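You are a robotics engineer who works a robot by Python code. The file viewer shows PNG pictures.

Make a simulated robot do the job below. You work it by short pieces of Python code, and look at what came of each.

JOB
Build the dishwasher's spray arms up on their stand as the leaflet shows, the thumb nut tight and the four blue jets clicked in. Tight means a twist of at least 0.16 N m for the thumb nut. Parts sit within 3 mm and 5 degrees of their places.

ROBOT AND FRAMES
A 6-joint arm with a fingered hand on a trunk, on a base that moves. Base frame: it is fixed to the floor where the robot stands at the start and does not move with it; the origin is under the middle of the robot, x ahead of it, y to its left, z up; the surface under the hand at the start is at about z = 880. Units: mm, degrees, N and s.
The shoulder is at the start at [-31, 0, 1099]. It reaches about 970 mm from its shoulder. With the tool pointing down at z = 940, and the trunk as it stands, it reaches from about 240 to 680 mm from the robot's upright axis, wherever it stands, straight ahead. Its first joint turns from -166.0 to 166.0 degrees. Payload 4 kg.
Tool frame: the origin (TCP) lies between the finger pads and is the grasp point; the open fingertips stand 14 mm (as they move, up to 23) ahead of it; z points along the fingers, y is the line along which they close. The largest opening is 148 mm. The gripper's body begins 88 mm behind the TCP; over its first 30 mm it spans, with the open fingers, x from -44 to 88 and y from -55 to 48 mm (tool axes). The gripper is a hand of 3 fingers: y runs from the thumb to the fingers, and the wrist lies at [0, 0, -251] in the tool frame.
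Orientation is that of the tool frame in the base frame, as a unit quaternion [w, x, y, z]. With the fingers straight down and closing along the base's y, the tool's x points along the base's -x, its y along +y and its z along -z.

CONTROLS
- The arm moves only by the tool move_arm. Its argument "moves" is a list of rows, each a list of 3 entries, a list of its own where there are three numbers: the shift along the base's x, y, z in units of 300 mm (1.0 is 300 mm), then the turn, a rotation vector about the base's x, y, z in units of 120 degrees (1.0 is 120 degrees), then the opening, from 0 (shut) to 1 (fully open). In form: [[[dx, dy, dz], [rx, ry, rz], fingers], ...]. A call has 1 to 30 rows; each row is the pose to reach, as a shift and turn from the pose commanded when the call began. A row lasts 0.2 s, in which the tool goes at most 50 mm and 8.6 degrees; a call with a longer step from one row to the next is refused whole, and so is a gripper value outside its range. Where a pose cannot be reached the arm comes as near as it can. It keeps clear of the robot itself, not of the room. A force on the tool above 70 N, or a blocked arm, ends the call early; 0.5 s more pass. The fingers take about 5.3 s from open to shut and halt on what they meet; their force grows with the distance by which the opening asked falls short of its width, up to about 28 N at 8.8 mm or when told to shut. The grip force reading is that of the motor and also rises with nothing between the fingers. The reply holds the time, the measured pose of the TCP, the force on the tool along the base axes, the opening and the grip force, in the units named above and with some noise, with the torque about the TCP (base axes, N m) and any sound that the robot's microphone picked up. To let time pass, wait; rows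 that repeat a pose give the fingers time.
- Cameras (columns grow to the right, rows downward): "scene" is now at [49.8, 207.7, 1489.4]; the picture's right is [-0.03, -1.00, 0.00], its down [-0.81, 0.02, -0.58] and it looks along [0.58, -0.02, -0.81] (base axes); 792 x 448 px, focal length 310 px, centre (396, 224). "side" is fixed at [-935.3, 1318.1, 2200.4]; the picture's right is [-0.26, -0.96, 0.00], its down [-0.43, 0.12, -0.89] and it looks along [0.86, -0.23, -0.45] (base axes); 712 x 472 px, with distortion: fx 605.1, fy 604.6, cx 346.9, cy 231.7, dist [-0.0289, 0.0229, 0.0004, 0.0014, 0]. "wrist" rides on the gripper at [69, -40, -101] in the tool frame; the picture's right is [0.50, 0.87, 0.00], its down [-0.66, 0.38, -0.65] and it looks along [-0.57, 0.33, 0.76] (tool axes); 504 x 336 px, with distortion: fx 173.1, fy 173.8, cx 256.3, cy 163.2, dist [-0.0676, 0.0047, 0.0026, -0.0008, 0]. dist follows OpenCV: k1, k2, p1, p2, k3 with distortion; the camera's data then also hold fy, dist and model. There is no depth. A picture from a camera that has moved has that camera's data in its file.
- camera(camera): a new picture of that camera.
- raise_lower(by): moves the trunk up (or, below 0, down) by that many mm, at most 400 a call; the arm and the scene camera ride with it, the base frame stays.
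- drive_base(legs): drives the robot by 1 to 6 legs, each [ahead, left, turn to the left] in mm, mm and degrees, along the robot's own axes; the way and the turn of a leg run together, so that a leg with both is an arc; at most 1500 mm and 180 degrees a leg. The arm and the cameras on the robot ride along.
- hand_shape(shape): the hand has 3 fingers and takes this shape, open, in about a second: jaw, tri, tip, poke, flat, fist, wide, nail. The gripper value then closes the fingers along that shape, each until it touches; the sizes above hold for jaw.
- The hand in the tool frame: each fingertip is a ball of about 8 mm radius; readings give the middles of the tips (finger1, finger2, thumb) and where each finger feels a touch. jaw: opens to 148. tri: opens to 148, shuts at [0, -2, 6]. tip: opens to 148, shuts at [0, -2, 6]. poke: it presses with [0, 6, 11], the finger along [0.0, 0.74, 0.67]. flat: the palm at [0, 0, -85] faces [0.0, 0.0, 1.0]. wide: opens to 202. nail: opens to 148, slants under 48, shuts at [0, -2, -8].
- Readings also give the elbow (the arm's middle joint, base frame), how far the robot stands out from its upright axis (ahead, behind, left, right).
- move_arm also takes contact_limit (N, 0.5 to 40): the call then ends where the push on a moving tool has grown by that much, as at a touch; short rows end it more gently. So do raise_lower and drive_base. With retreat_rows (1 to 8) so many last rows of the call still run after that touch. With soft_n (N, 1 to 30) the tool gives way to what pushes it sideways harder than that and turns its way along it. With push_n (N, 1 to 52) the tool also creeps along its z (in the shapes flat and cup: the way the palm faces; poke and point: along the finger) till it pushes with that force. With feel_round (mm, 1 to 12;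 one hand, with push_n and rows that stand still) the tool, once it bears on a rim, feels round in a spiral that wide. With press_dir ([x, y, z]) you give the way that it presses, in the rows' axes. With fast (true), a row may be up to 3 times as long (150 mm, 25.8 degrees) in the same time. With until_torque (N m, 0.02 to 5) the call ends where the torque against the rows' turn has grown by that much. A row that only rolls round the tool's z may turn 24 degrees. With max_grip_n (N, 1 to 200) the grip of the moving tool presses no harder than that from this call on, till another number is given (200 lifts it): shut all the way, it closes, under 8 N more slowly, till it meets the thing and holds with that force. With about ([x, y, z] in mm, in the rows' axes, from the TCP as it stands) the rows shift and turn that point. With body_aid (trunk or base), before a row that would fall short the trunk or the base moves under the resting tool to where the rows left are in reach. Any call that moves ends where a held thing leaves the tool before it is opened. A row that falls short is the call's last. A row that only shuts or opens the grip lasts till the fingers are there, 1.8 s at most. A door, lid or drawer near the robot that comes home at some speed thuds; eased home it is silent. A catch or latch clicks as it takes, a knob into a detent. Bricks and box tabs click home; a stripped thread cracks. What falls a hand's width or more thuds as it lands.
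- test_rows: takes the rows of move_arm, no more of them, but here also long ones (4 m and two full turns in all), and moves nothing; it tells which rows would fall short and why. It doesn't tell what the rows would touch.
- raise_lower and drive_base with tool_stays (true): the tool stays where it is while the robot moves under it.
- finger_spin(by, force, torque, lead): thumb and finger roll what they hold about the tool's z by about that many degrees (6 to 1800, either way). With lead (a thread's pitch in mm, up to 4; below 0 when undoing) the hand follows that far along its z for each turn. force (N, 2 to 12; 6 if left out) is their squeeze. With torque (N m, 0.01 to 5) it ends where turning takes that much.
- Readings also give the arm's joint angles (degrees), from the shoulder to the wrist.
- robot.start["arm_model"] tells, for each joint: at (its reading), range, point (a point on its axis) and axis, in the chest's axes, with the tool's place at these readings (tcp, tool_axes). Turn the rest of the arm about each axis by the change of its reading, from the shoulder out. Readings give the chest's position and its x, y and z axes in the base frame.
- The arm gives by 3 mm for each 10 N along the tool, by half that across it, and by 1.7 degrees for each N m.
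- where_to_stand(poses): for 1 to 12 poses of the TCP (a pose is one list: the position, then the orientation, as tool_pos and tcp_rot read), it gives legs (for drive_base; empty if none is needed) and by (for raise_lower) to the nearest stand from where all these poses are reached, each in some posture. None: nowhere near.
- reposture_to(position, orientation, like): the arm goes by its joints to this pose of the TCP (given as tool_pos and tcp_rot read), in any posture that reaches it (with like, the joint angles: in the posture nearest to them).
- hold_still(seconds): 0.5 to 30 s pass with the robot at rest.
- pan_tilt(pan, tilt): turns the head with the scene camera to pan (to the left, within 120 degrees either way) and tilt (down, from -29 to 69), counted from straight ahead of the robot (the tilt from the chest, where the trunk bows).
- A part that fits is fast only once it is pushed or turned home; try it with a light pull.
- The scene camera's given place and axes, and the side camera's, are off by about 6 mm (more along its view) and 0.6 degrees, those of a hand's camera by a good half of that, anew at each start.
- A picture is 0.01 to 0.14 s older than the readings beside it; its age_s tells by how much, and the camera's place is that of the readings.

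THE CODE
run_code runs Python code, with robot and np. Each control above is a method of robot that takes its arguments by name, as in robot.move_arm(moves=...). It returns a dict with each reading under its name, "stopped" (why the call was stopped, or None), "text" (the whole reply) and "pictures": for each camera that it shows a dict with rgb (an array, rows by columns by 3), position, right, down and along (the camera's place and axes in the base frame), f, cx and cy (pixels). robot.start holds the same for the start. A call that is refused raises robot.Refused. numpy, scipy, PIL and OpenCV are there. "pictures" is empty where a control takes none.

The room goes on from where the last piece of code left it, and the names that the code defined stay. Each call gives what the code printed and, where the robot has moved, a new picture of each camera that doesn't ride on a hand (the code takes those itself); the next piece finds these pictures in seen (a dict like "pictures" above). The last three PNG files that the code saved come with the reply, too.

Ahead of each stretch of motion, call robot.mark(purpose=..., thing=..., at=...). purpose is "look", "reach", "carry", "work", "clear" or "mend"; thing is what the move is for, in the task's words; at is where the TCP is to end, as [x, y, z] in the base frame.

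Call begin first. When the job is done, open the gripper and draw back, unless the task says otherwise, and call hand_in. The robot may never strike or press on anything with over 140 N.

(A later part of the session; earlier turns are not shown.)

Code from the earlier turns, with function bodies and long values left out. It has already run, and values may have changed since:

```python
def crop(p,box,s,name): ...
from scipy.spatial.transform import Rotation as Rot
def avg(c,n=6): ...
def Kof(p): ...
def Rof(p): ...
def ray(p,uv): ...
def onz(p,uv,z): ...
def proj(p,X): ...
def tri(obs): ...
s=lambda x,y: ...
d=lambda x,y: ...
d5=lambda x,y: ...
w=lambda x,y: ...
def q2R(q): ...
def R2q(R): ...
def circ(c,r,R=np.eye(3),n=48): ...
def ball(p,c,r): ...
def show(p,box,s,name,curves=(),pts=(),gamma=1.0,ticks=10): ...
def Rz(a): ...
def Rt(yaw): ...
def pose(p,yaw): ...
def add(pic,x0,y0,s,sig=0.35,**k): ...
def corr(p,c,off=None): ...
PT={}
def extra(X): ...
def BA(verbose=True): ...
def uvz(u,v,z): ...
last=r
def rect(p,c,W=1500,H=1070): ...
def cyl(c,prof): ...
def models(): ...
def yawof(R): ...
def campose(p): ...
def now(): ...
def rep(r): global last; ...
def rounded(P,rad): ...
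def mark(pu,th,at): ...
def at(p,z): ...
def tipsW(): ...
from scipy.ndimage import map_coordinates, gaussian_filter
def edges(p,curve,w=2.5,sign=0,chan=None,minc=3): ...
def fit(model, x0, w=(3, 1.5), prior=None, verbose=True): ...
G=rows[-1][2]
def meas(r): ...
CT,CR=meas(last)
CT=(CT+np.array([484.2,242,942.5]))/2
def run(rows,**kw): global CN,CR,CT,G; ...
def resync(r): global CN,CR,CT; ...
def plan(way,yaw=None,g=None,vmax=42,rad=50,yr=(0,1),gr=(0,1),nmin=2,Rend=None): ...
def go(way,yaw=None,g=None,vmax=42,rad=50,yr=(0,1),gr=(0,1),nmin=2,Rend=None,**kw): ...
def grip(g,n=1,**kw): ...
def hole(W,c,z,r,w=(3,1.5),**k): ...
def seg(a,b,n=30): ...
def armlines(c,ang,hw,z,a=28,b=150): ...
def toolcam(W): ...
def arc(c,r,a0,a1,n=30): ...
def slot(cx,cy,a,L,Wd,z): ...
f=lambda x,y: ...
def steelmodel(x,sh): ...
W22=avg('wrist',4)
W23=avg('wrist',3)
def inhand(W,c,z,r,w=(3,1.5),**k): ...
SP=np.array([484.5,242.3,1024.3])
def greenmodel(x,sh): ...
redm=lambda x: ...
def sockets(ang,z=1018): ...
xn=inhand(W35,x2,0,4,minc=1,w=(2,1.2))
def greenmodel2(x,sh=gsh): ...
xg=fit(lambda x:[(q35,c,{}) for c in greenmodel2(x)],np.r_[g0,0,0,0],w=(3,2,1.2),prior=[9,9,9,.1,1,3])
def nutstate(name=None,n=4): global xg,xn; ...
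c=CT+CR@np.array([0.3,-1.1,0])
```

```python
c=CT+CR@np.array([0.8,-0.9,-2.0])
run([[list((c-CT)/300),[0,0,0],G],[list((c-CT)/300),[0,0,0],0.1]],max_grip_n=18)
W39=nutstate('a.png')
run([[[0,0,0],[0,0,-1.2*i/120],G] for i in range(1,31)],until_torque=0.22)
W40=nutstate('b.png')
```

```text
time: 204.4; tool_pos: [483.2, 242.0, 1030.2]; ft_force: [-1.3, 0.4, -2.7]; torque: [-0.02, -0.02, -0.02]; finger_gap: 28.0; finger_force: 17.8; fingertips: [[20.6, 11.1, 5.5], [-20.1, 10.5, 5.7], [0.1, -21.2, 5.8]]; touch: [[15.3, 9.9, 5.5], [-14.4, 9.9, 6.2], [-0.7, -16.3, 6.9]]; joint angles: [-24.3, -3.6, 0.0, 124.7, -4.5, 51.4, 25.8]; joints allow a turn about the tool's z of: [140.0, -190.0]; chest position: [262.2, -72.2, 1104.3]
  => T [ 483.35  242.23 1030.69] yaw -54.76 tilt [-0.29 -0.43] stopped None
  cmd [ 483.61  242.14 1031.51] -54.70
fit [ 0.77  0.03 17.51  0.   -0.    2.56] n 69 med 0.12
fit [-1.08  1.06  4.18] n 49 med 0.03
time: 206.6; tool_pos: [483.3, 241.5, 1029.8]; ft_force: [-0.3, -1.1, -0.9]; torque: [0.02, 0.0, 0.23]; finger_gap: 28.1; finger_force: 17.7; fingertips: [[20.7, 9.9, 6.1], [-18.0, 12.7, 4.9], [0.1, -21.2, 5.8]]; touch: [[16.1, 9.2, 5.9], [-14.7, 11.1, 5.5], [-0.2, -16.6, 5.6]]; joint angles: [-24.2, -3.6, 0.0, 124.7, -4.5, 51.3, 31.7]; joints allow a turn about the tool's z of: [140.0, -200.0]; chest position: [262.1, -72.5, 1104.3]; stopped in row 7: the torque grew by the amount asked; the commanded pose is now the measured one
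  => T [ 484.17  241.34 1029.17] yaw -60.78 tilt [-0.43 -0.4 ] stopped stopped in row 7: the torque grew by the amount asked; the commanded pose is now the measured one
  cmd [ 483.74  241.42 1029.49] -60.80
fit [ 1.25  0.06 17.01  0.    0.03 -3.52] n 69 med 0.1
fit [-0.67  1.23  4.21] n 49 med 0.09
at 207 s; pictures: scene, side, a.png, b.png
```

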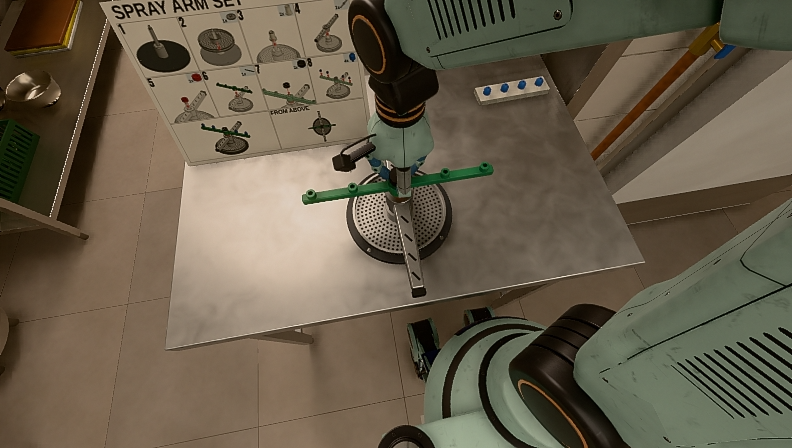

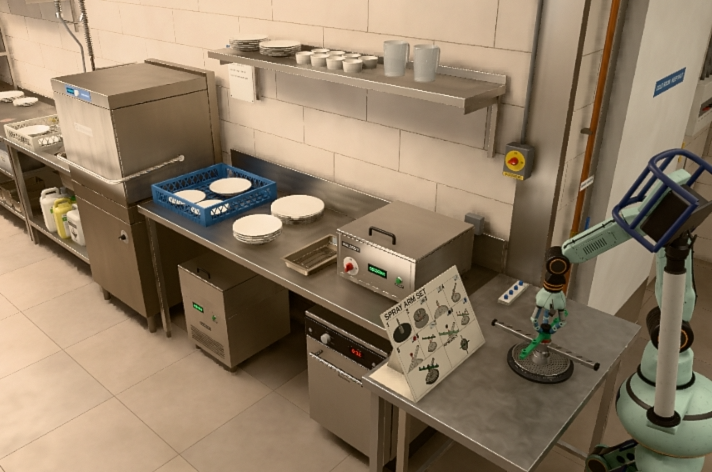

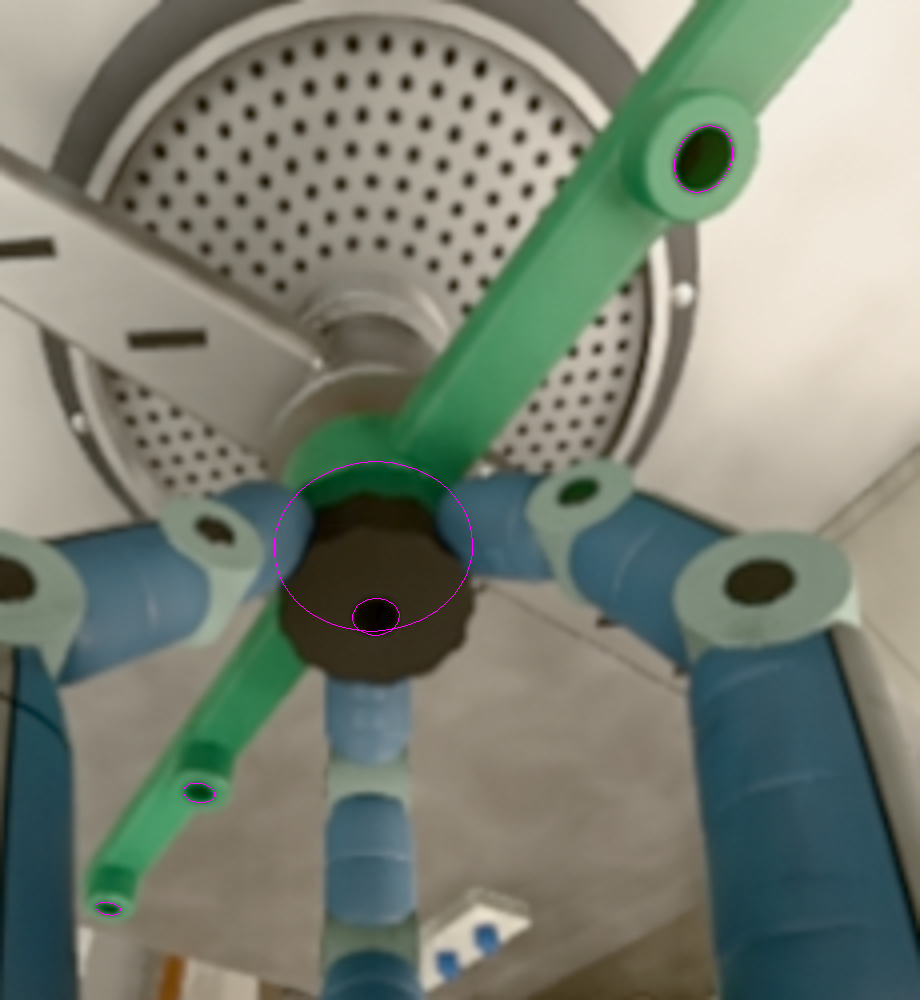

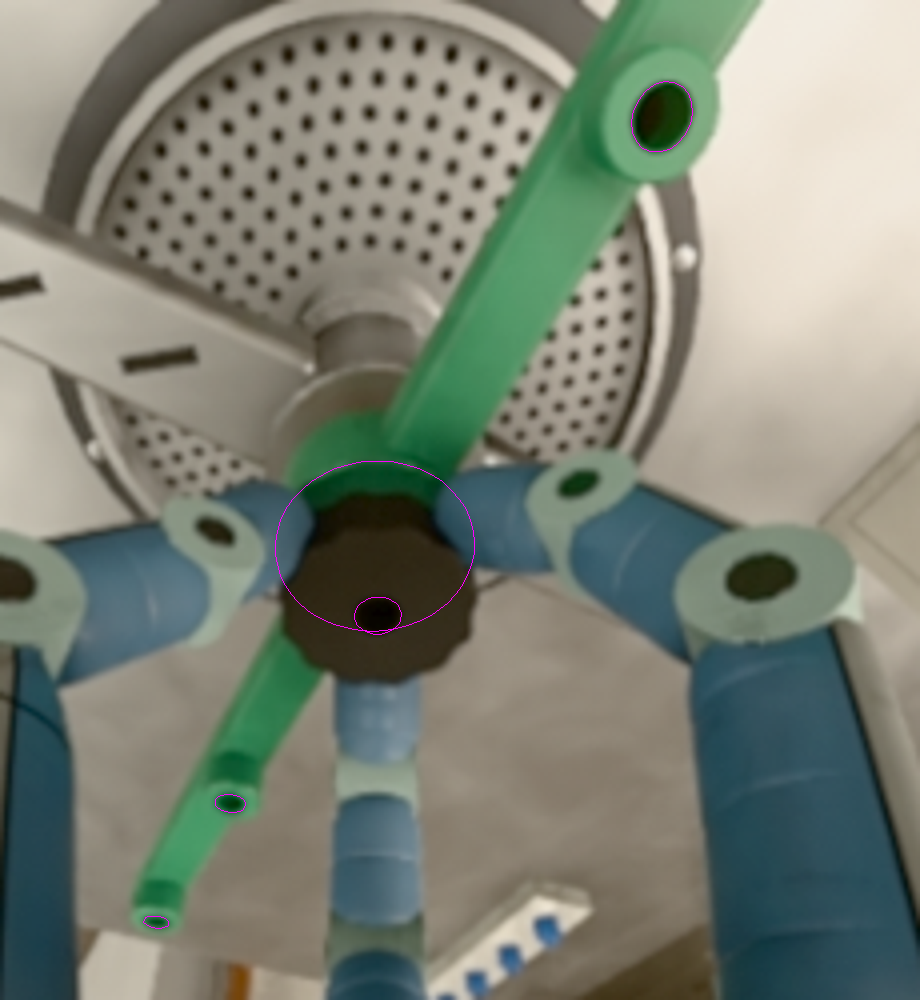

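```python
J=[PT['j%d'%i].copy()+[-0.3,1.5,0] for i in (1,2,3,4)];print(J)
YJ=-117.5
mark('clear','thumb nut',at(CT,1060))
grip(48/148)
mark('reach','blue jet 1',at(J[0],909))
go([at(CT,1085),at(J[0]+(CT-J[0])*0.15,1025),at(J[0],980),at(J[0],942)],yaw=YJ,g=30/148,rad=[30,60,25],gr=(0.3,0.9),yr=(0.08,0.85))
W41=avg('wrist',4);qw=corr(W41,'wrist');S41=avg('scene',4)
jp=[(8,893.3),(8,905),(4,912)]
show(qw,(190,20,330,220),6,'a.png',sum([cyl(j,jp) for j in J],[]))
show(corr(W23,'wrist'),(150,170,320,250),8,'b.png',gamma=0.7)
q=corr(S41,'scene');show(q,(290,100,510,310),6,'c.png',cyl(SP,[(17,1032),(17,1020)])+[circ(c,4) for c in sockets(122.5)]+armlines(SP,32.5,14,971))
```

```text
[array([861.69, 165.63, 901.96]), array([887.62, 128.7 , 901.95]), array([913.81,  91.73, 901.95]), array([939.4 ,  54.81, 901.97])]
time: 208.3; tool_pos: [483.6, 242.1, 1028.4]; ft_force: [-0.2, 0.4, 0.4]; mean force: [0.06, -0.61, -0.26]; torque: [-0.03, -0.02, 0.0]; finger_gap: 48.2; finger_force: 0.0; fingertips: [[28.8, 17.2, 5.7], [-27.7, 16.0, 6.3], [-0.6, -32.4, 6.1]]; joint angles: [-24.2, -3.5, 0.0, 124.8, -4.5, 51.3, 32.2]; joints allow a turn about the tool's z of: [140.0, -200.0]; chest position: [262.1, -72.4, 1104.3]
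  => T [ 484.26  241.42 1029.43] yaw -61.29 tilt [-0.29 -0.52] stopped None
  cmd [ 483.83  241.59 1029.2 ] -61.02
time: 211.8; tool_pos: [861.2, 167.2, 940.6]; ft_force: [0.3, 0.8, -0.6]; torque: [0.02, 0.01, 0.01]; finger_gap: 30.7; finger_force: 0.1; fingertips: [[20.5, 11.1, 6.5], [-20.0, 12.6, 6.3], [0.5, -23.9, 5.8]]; joint angles: [13.6, 38.1, 0.0, 72.8, 2.3, 60.7, 47.3]; joints allow a turn about the tool's z of: [120.0, -220.0]; chest position: [262.1, -72.4, 1104.3]
  => T [861.41 165.32 940.31] yaw -117.67 tilt [-0.13 -0.02] stopped None
  cmd [861.56 165.84 941.49] -117.57
at 212 s; pictures: scene, side, a.png, b.png, c.png
```

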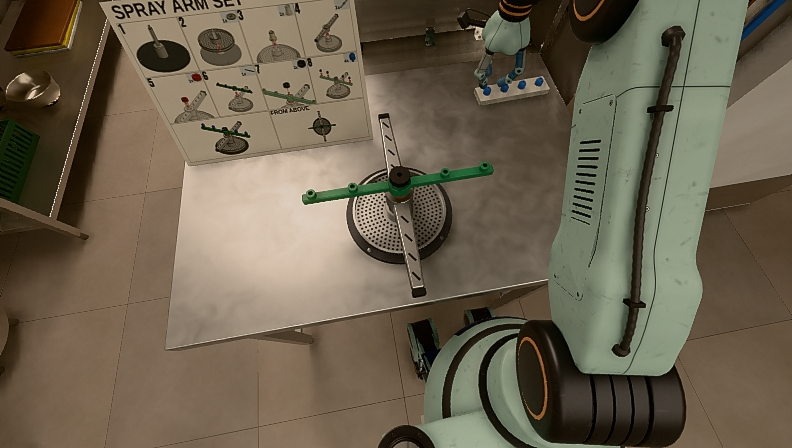

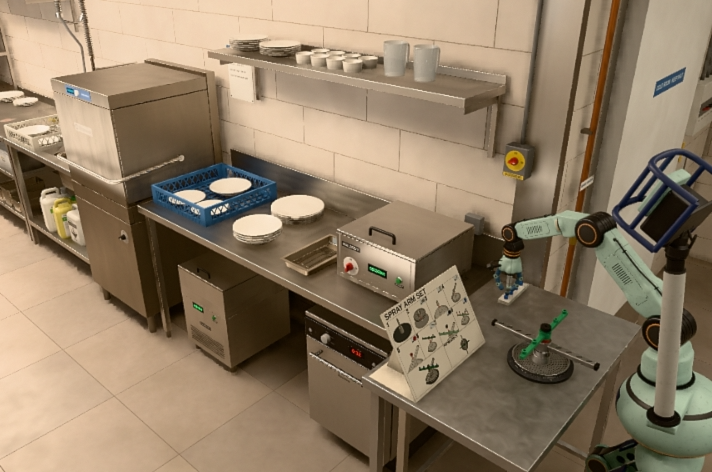

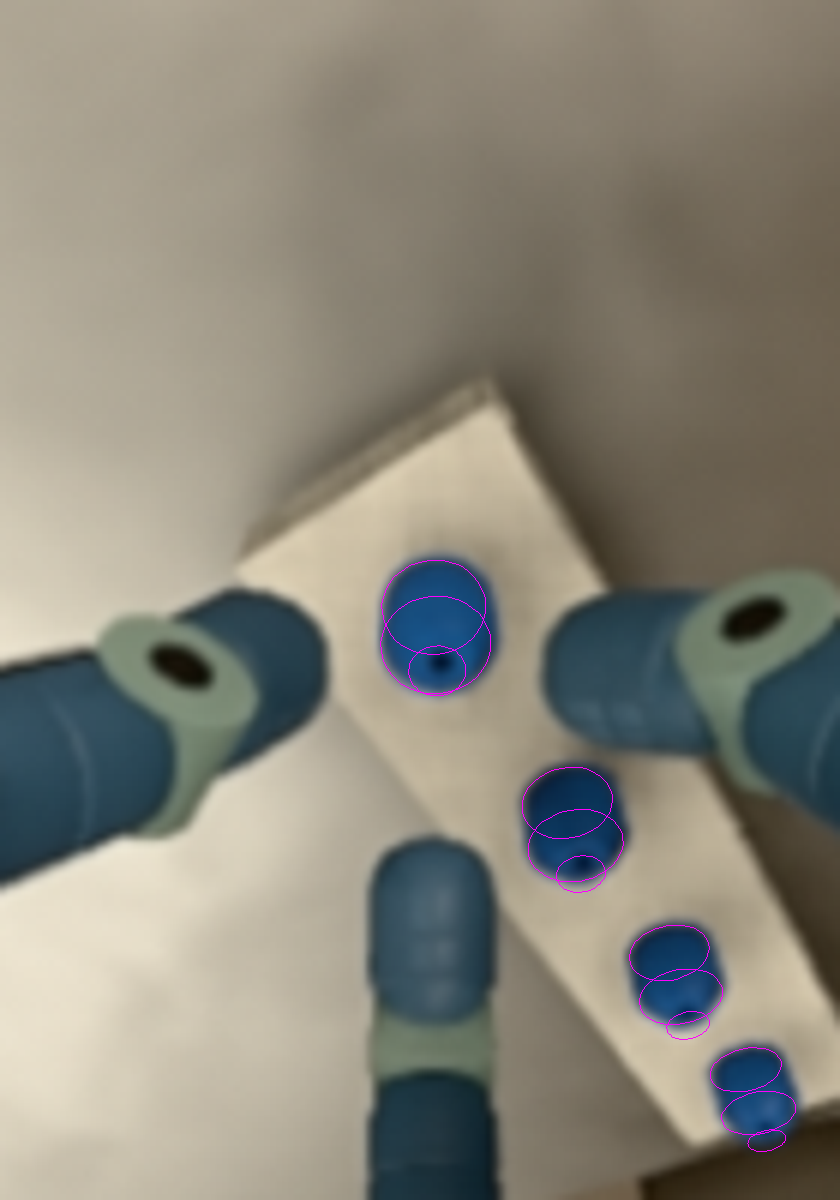

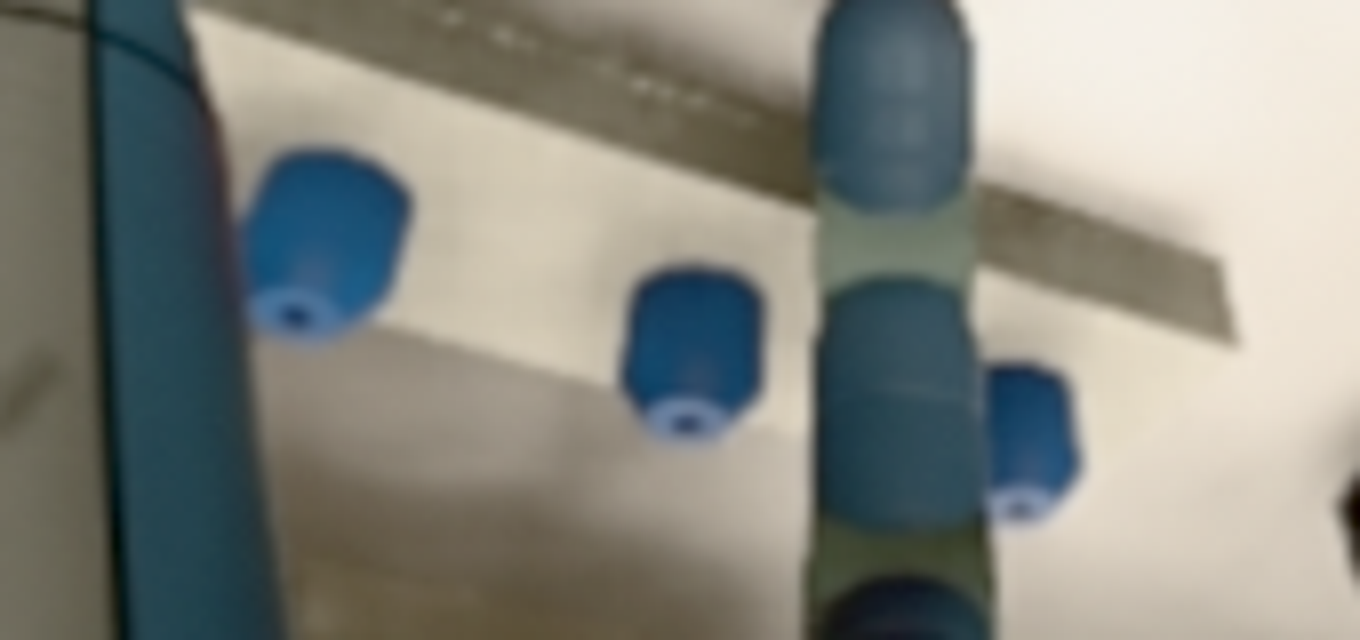

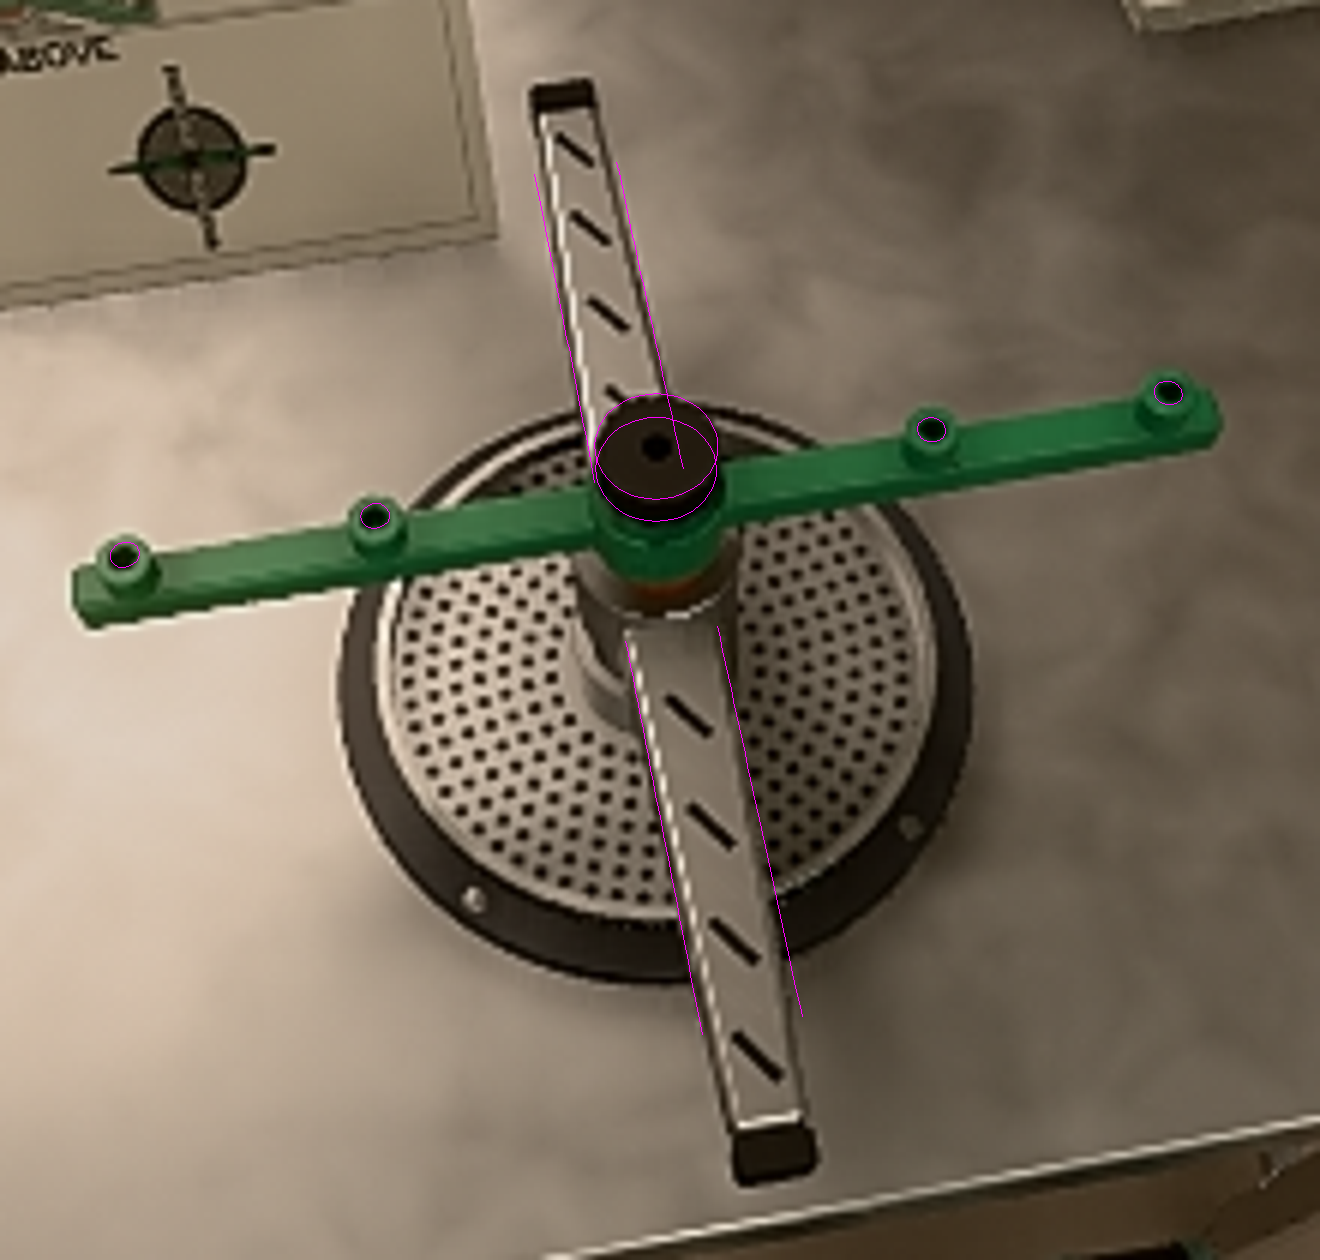

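```python
def jetsil(q,c,r=8.5,h1=11,h2=15,rt=5,parts='bstc',Rm=np.eye(3)):
    c=np.array(c,float);dv=(q['position']-c)@Rm;a=np.degrees(np.arctan2(dv[1],dv[0]));up=np.sign(dv[2])*np.array([0,0,1.])
    e=lambda t:np.array([np.cos(np.radians(t)),np.sin(np.radians(t)),0]);b=np.degrees(np.arccos(r/np.linalg.norm(dv[:2])))
    cs=[]
    if 'b' in parts: cs+=[arc([0,0,0],r,a-75,a+75,16)]
    if 's' in parts: cs+=[seg(r*e(a+s*b)+up,r*e(a+s*b)+up*(h1-1),6) for s in(1,-1)]
    if 't' in parts: cs+=[arc(up*h2,rt,a+140,a+220,8)]
    if 'c' in parts: cs+=[arc(up*h1,r,a+s*92,a+s*115,4) for s in (1,-1)]
    if 'T' in parts: cs+=[circ(up*h2,rt,n=20)]
    return [k@Rm.T+c for k in cs]
q23=corr(W23,'wrist');q22=corr(W22,'wrist')
jm=lambda y:[(q23,c,{}) for k,j in enumerate((J[2],J[3])) for c in jetsil(q23,[j[0]+y[4+2*k],j[1]+y[5+2*k],894],*y[:4],parts='bscT')]
y=fit(jm,[8.5,11,15.5,5,0,0,0,0],w=(2.5,1.5,1.2))
JP=y[:4]
show(q23,(170,180,270,240),12,'b.png',[c for _,c,_ in jm(y)],gamma=0.7)
def dot(q,X,w=3):
    uv=proj(q,X)[0];a=gaussian_filter(q['rgb'].astype(float)[...,2],0.7);x0,y0=int(uv[0])-w,int(uv[1])-w
    s_=a[y0:y0+2*w+1,x0:x0+2*w+1];iy,ix=np.unravel_index(s_.argmin(),s_.shape);iy+=y0;ix+=x0
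    fx=(a[iy,ix-1]-a[iy,ix+1])/(2*(a[iy,ix-1]-2*a[iy,ix]+a[iy,ix+1]));fy=(a[iy-1,ix]-a[iy+1,ix])/(2*(a[iy-1,ix]-2*a[iy,ix]+a[iy+1,ix]))
    return np.array([ix+.5+fx,iy+.5+fy])
T,R=campose(W41)
for j in J:
    x=fit(lambda x:[(qw,c,{}) for c in jetsil(qw,[x[0],x[1],894],*JP,parts='bsc')],j[:2]);print(x-T[:2],onz(qw,dot(qw,at(x,894+JP[2]),2),894+JP[2]))
print(onz(qw,(190+237/6,20+568/6),894),onz(qw,(190+499/6,20+402/6),894),PT['rk1'],PT['rk2'])
```

```text
fit [ 8.65  9.31 15.88  5.12  0.75 -0.09  2.7  -0.2 ] n 63 med 0.13
fit [862.28 165.84] n 36 med 0.1
[0.86 0.52] [862.3  165.83 909.88]
fit [888.05 129.29] n 36 med 0.09
[ 26.64 -36.03] [888.25 129.14 909.88]
fit [913.78  92.44] n 36 med 0.09
[ 52.37 -72.88] [913.75  92.49 909.88]
fit [939.43  55.99] n 36 med 0.1
[  78.02 -109.33] [941.84  44.3  909.88]
[831.84 171.58 894.  ] [868.63 197.2  894.  ] [832.44 169.09 893.41] [868.73 195.25 893.4 ]
at 212 s; pictures: b.png
```

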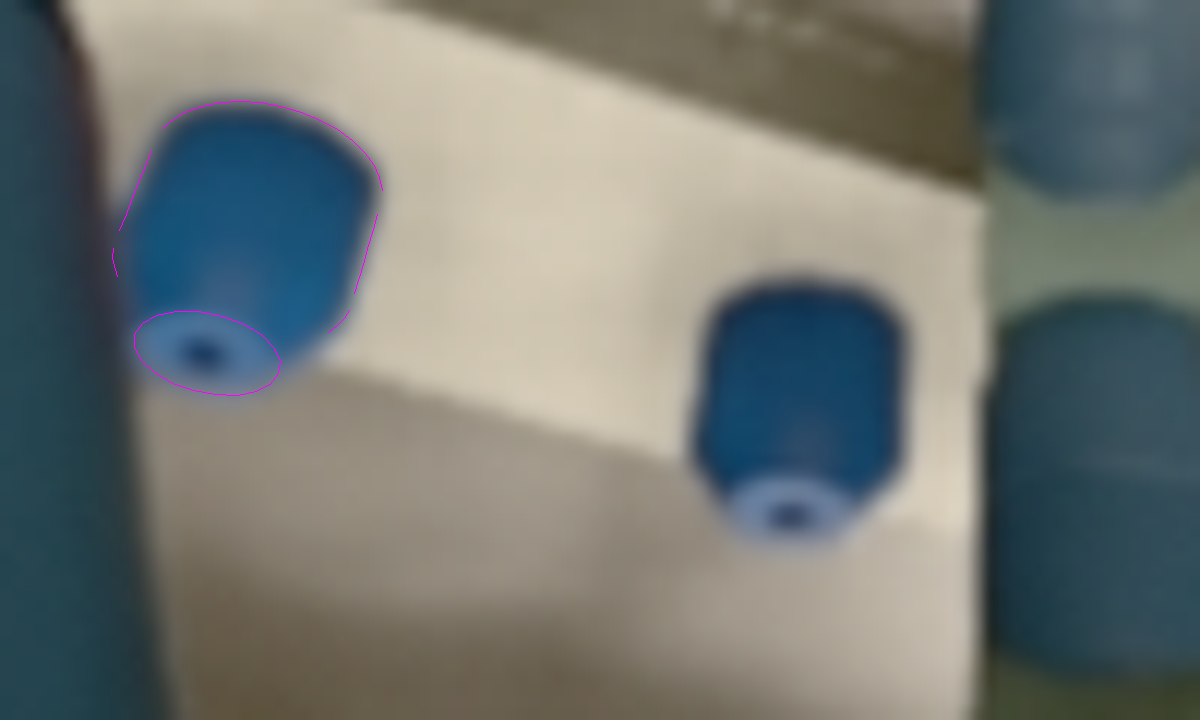

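```python
JP=np.array([8.6,10,16,5.1])
J=[np.array([862.3,166.2,894]),np.array([888.1,129.4,894]),np.array([913.9,92.5,894]),np.array([939.7,55.7,894])]
def jetdot(W,c=(0,0),z=-1.5,w=4):
    q=toolcam(W);p=onz(q,dot(q,[c[0],c[1],z],w),z);print('  jet top',p);return p
c=CT+[0.85,0.5,0]
go([at(c,907.8)],yaw=YJ,vmax=5,g=27/148,contact_limit=6)
W42=avg('wrist',3);p=jetdot(W42)
q=toolcam(W42);show(q,(215,100,305,190),8,'a.png',jetsil(q,at(p,14.5),*JP,parts='bscT'))
if np.linalg.norm(p[:2])<2.5:
    grip(0.0,max_grip_n=8)
    W43=avg('wrist',3);p=jetdot(W43)
    q=toolcam(W43);show(q,(215,100,305,190),8,'b.png',jetsil(q,at(p,14.5),*JP,parts='bscT'))
```

```text
time: 214.0; tool_pos: [862.0, 166.2, 911.2]; ft_force: [0.7, -0.5, 3.5]; torque: [0.01, 0.0, 0.0]; finger_gap: 28.3; finger_force: 0.0; fingertips: [[19.2, 11.0, 5.8], [-19.3, 11.1, 6.2], [-0.7, -21.4, 6.2]]; touch: [-, [-17.4, 10.9, 14.9], [-2.3, -22.8, 15.3]]; joint angles: [13.4, 40.4, 0.0, 73.9, 2.4, 57.2, 47.3]; joints allow a turn about the tool's z of: [120.0, -220.0]; chest position: [261.7, -72.5, 1104.3]
  => T [861.43 165.58 910.23] yaw -117.67 tilt [-0.06 -0.1 ] stopped None
  cmd [862.21 166.25 908.27] -117.55
  jet top [ 1.25 -0.47 -1.5 ]
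time: 215.2; tool_pos: [862.7, 167.6, 910.2]; ft_force: [-0.5, -0.5, 2.5]; mean force: [-0.71, -0.32, 3.87]; torque: [0.03, 0.06, 0.0]; finger_gap: 15.8; finger_force: 7.7; fingertips: [[12.1, 7.9, 4.6], [-12.7, 7.0, 4.7], [-0.6, -12.8, 5.1]]; touch: [[8.1, 5.6, 5.1], [-7.6, 4.6, 5.3], [0.2, -10.0, 8.4]]; joint angles: [13.4, 40.5, 0.0, 73.9, 2.4, 57.1, 47.2]; joints allow a turn about the tool's z of: [120.0, -220.0]; chest position: [261.8, -72.4, 1104.2]
  => T [861.75 165.48 909.74] yaw -117.68 tilt [-0.04 -0.1 ] stopped None
  cmd [862.23 166.31 908.37] -117.57
  jet top [ 1.28  0.07 -1.5 ]
at 215 s; pictures: scene, side, a.png, b.png
```

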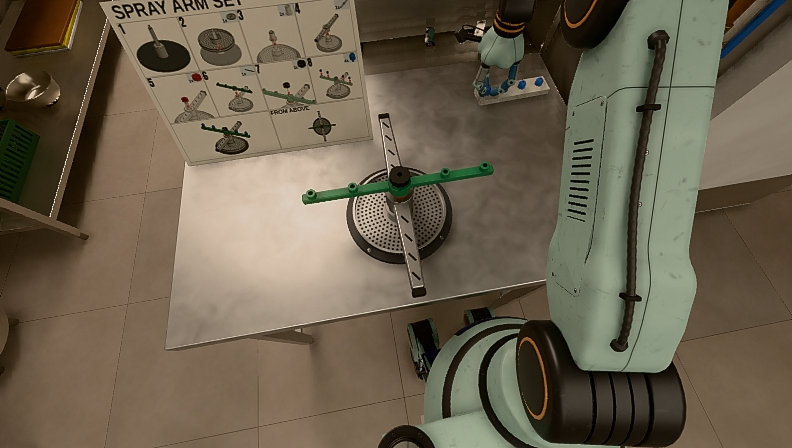

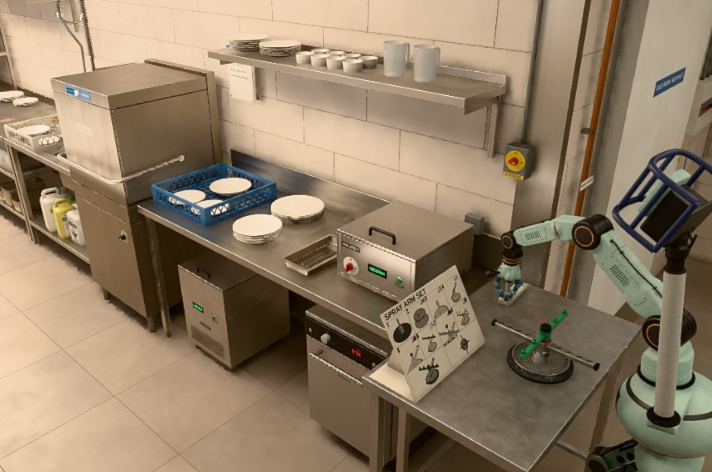

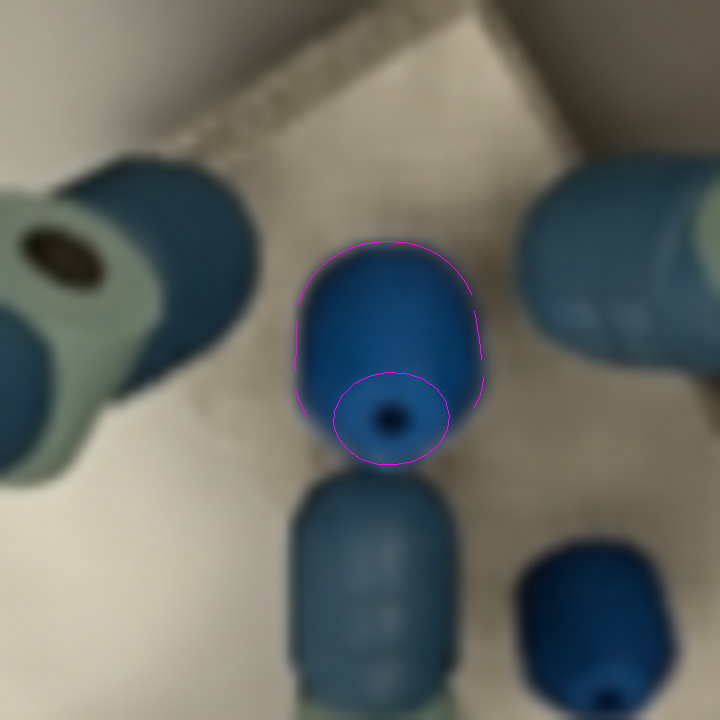

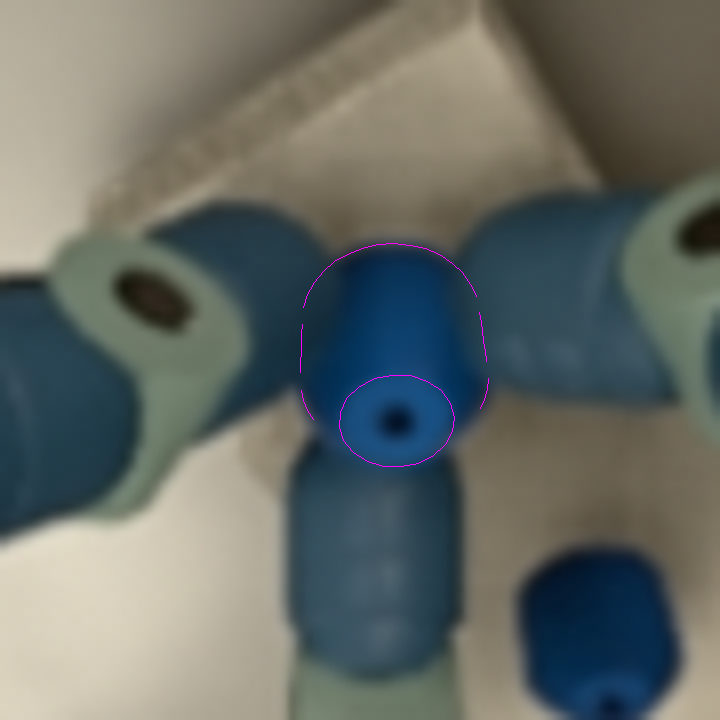

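```python
SO=sockets(122.4)
mark('carry','blue jet 1',at(SO[0],1033))
go([at(CT,945)],vmax=12)
W44=avg('wrist',4);p=jetdot(W44);S44=avg('scene',4)
q=toolcam(W44);show(q,(215,100,305,190),8,'a.png',jetsil(q,at(p,14.5),*JP,parts='bscT'),gamma=0.7)
show(corr(S44,'scene'),(460,45,550,115),10,'b.png',gamma=0.7)
```

```text
time: 216.5; tool_pos: [861.1, 165.6, 944.0]; ft_force: [0.4, 0.3, -0.6]; torque: [-0.01, -0.01, 0.04]; finger_gap: 16.0; finger_force: 8.6; fingertips: [[12.1, 7.9, 4.6], [-12.7, 7.0, 4.7], [-0.6, -12.8, 5.1]]; touch: [[7.9, 6.1, 5.7], [-8.0, 4.9, 5.1], [0.5, -7.9, 5.1]]; joint angles: [13.6, 37.8, 0.0, 72.8, 2.3, 60.9, 47.2]; joints allow a turn about the tool's z of: [120.0, -220.0]; chest position: [262.0, -72.4, 1104.3]
  => T [860.13 165.1  943.99] yaw -117.67 tilt [-0.06 -0.14] stopped None
  cmd [861.97 166.15 944.83] -117.59
  jet top [ 1.14  0.11 -1.5 ]
at 217 s; pictures: scene, side, a.png, b.png
```

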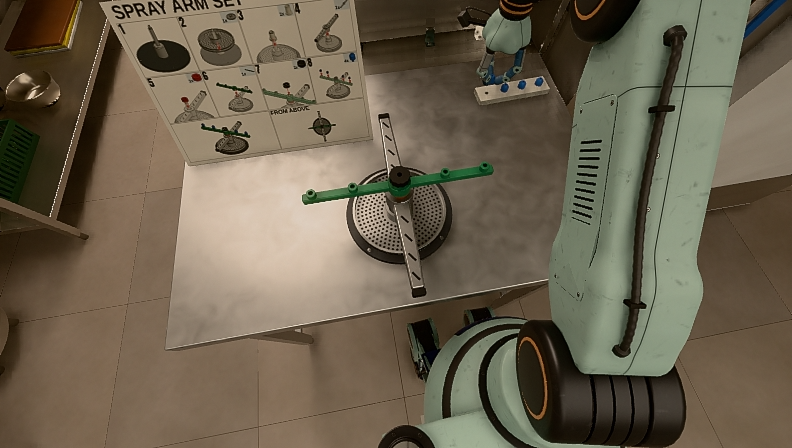

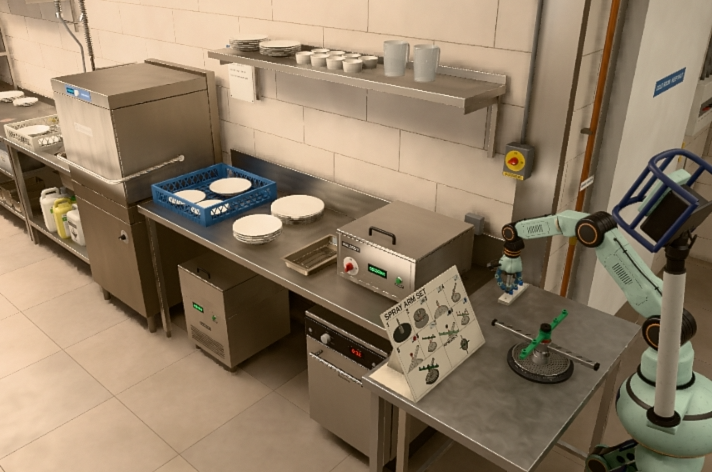

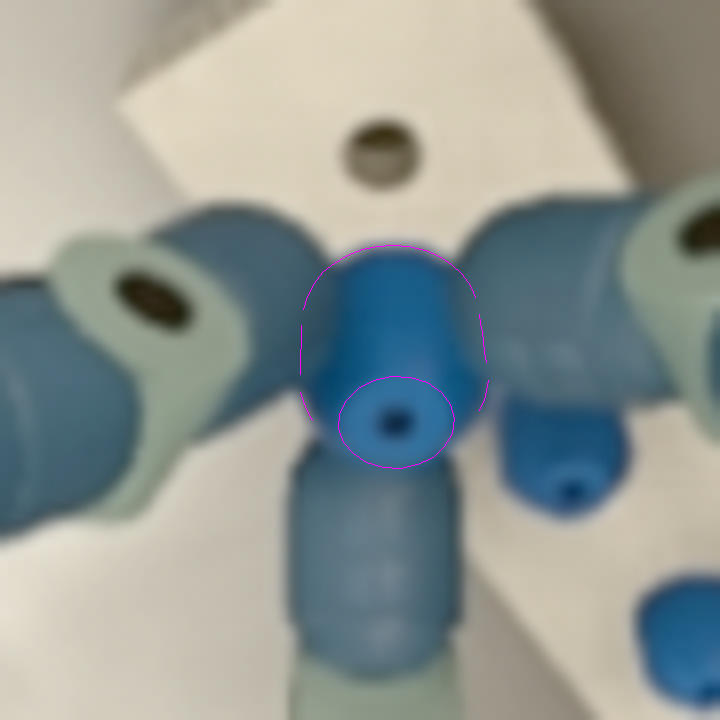

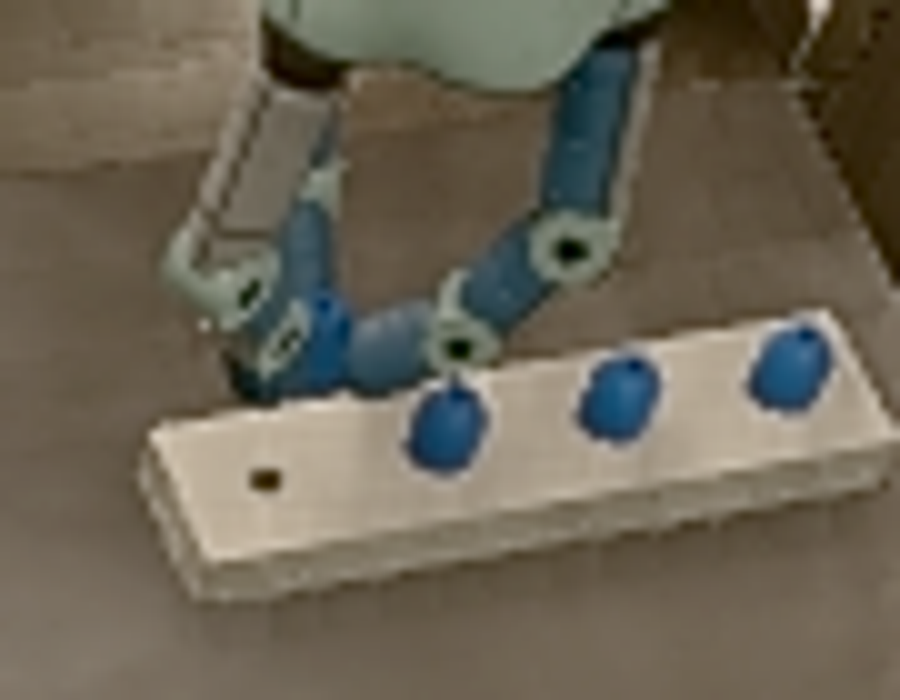

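```python
JO=np.array([0.45,0.5,0])
def socket_in_tool(k,others,name=None,own=True):
    W=avg('wrist',4);q=toolcam(W);T,R=campose(W);Tm=(T+np.array(last['tool_pos'])+CT)/3
    s0=(SO[k]-Tm)@R;Rm=Rot.from_matrix([R,CR]).mean().as_matrix()
    def m(x):
        cs=[circ(x[:3],3.96,n=20)] if own else []
        for o in others: cs.append(circ(x[:3]+Rz(x[3])@((SO[o]-SO[k])@Rm),3.96,n=20))
        return cs
    x=fit(lambda x:[(q,c,{}) for c in m(x)],np.r_[s0,0],w=(3.5,2,1.2),prior=[9,9,1.0,1])
    print('  expected',s0)
    if name: show(q,(160,0,360,240),5,name,m(x),gamma=0.8)
    return x,W
tgt=SO[0]-Rt(YJ)@JO
go([at(tgt+(CT-tgt)*0.45,1085),at(tgt,1085),at(tgt,1058)],yaw=YJ,rad=[70,24],vmax=36)
xs,W45=socket_in_tool(0,[1],'a.png');p=jetdot(W45)
S45=avg('scene',4);show(corr(S45,'scene'),(440,100,560,200),9,'b.png',gamma=0.8)
```

```text
time: 219.8; tool_pos: [564.9, 116.3, 1057.3]; ft_force: [0.9, 0.3, 1.3]; torque: [0.0, 0.04, 0.01]; finger_gap: 15.1; finger_force: 8.2; fingertips: [[13.8, 8.5, 4.9], [-12.6, 7.0, 5.5], [-0.6, -12.8, 5.1]]; touch: [[8.7, 4.7, 4.9], [-6.9, 4.3, 4.9], [0.9, -7.9, 5.4]]; joint angles: [3.0, -11.0, 0.0, 127.1, 0.5, 55.2, 58.6]; joints allow a turn about the tool's z of: [110.0, -230.0]; chest position: [262.1, -72.4, 1104.3]
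  => T [ 565.74  114.73 1057.97] yaw -117.64 tilt [-0.2  -0.13] stopped None
  cmd [ 564.41  115.49 1057.94] -117.52
fit [ 0.41 -1.42 39.3  -0.47] n 46 med 0.18
  expected [ 0.21 -0.11 39.74]
  jet top [ 1.79  0.04 -1.5 ]
at 220 s; pictures: scene, side, a.png, b.png
```

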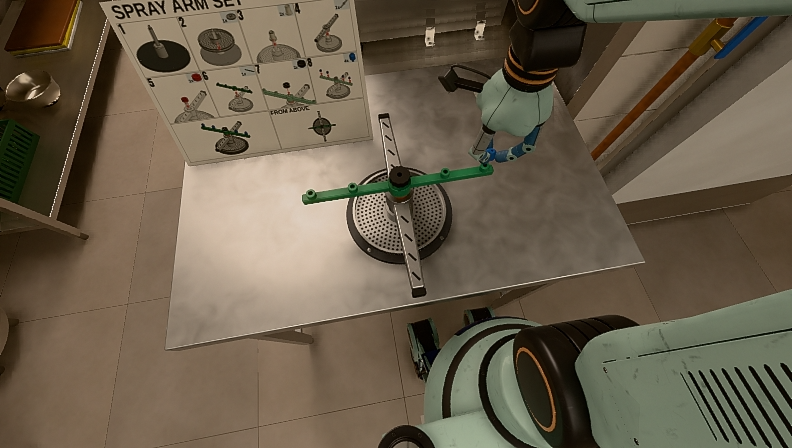

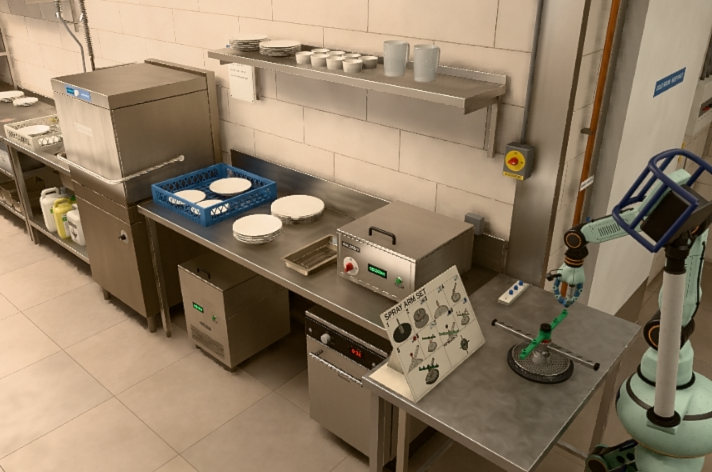

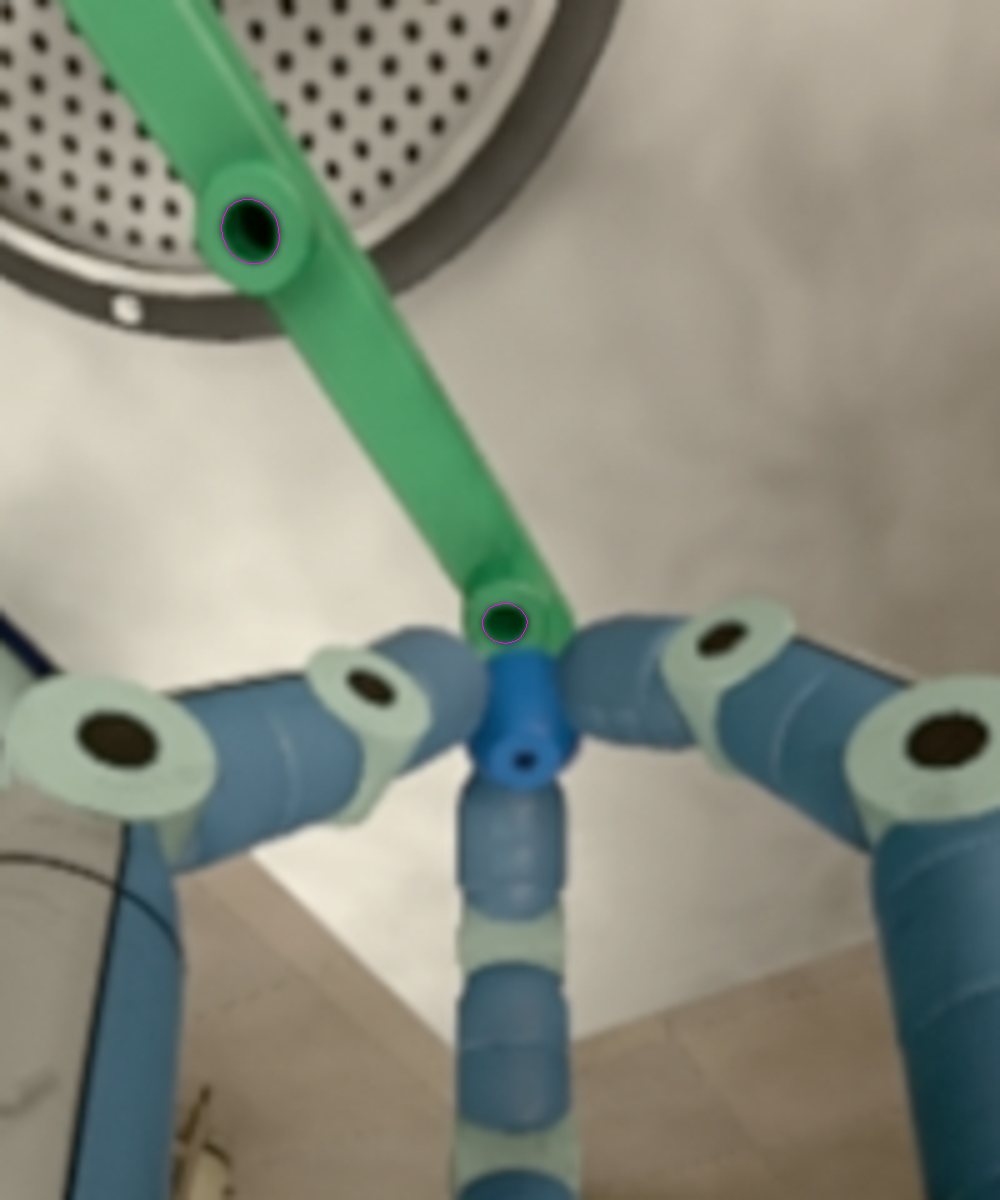

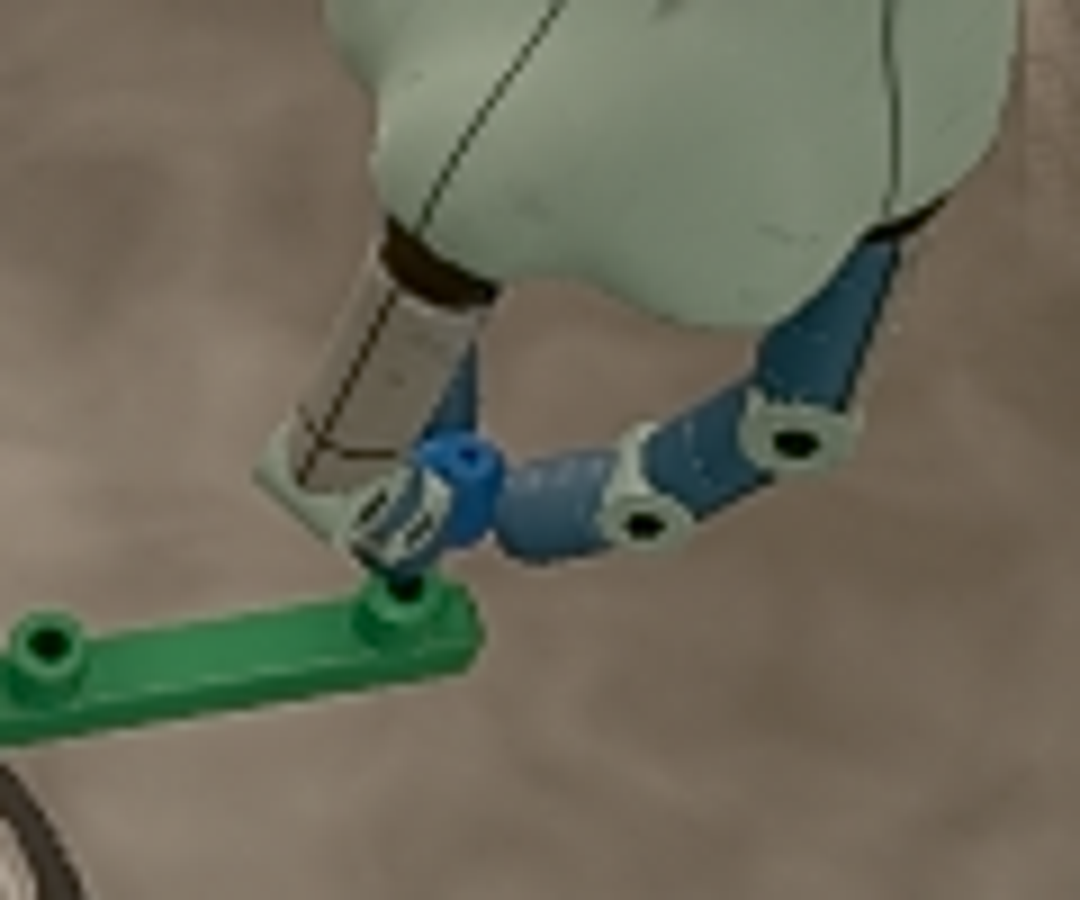

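```python
JO=np.array([0.9,0.55,0])
c=CT+CR@np.r_[xs[:2]-JO[:2],0];zs=CT[2]-xs[2]
go([at(c,zs+31),at(c,zs+15)],vmax=3,rad=4,contact_limit=3)
xs2,W46=socket_in_tool(0,[1],'a.png',own=False);p=jetdot(W46)
S46=avg('scene',4);show(corr(S46,'scene'),(440,100,560,200),9,'b.png',[circ(c,4) for c in SO],gamma=0.8)
```

```text
time: 222.6; tool_pos: [563.4, 116.2, 1037.5]; ft_force: [0.5, -0.1, 1.2]; torque: [0.03, -0.01, 0.0]; finger_gap: 15.0; finger_force: 7.8; fingertips: [[13.3, 7.9, 5.6], [-12.8, 7.7, 5.0], [-0.6, -12.8, 5.1]]; touch: [[8.0, 5.5, 4.9], [-7.9, 4.5, 5.3], [0.1, -8.0, 4.8]]; joint angles: [2.7, -9.6, 0.0, 129.5, 0.5, 51.3, 58.9]; joints allow a turn about the tool's z of: [110.0, -230.0]; chest position: [262.0, -72.4, 1104.3]; stopped in row 11: the force on the tool changed by as much as was asked; the commanded pose now lies on the row's line, as far along as the tool got
  => T [ 562.38  116.37 1036.14] yaw -117.63 tilt [-0.07 -0.11] stopped stopped in row 11: the force on the tool changed by as much as was asked; the commanded pose now lies on the row's line, as far along as the tool got
  cmd [ 562.89  116.28 1036.82] -117.68
fit [ 1.35  2.12 19.11  0.01] n 25 med 0.21
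  expected [ 0.4   2.06 18.82]
  jet top [ 1.46  0.06 -1.5 ]
at 223 s; pictures: scene, side, a.png, b.png
```

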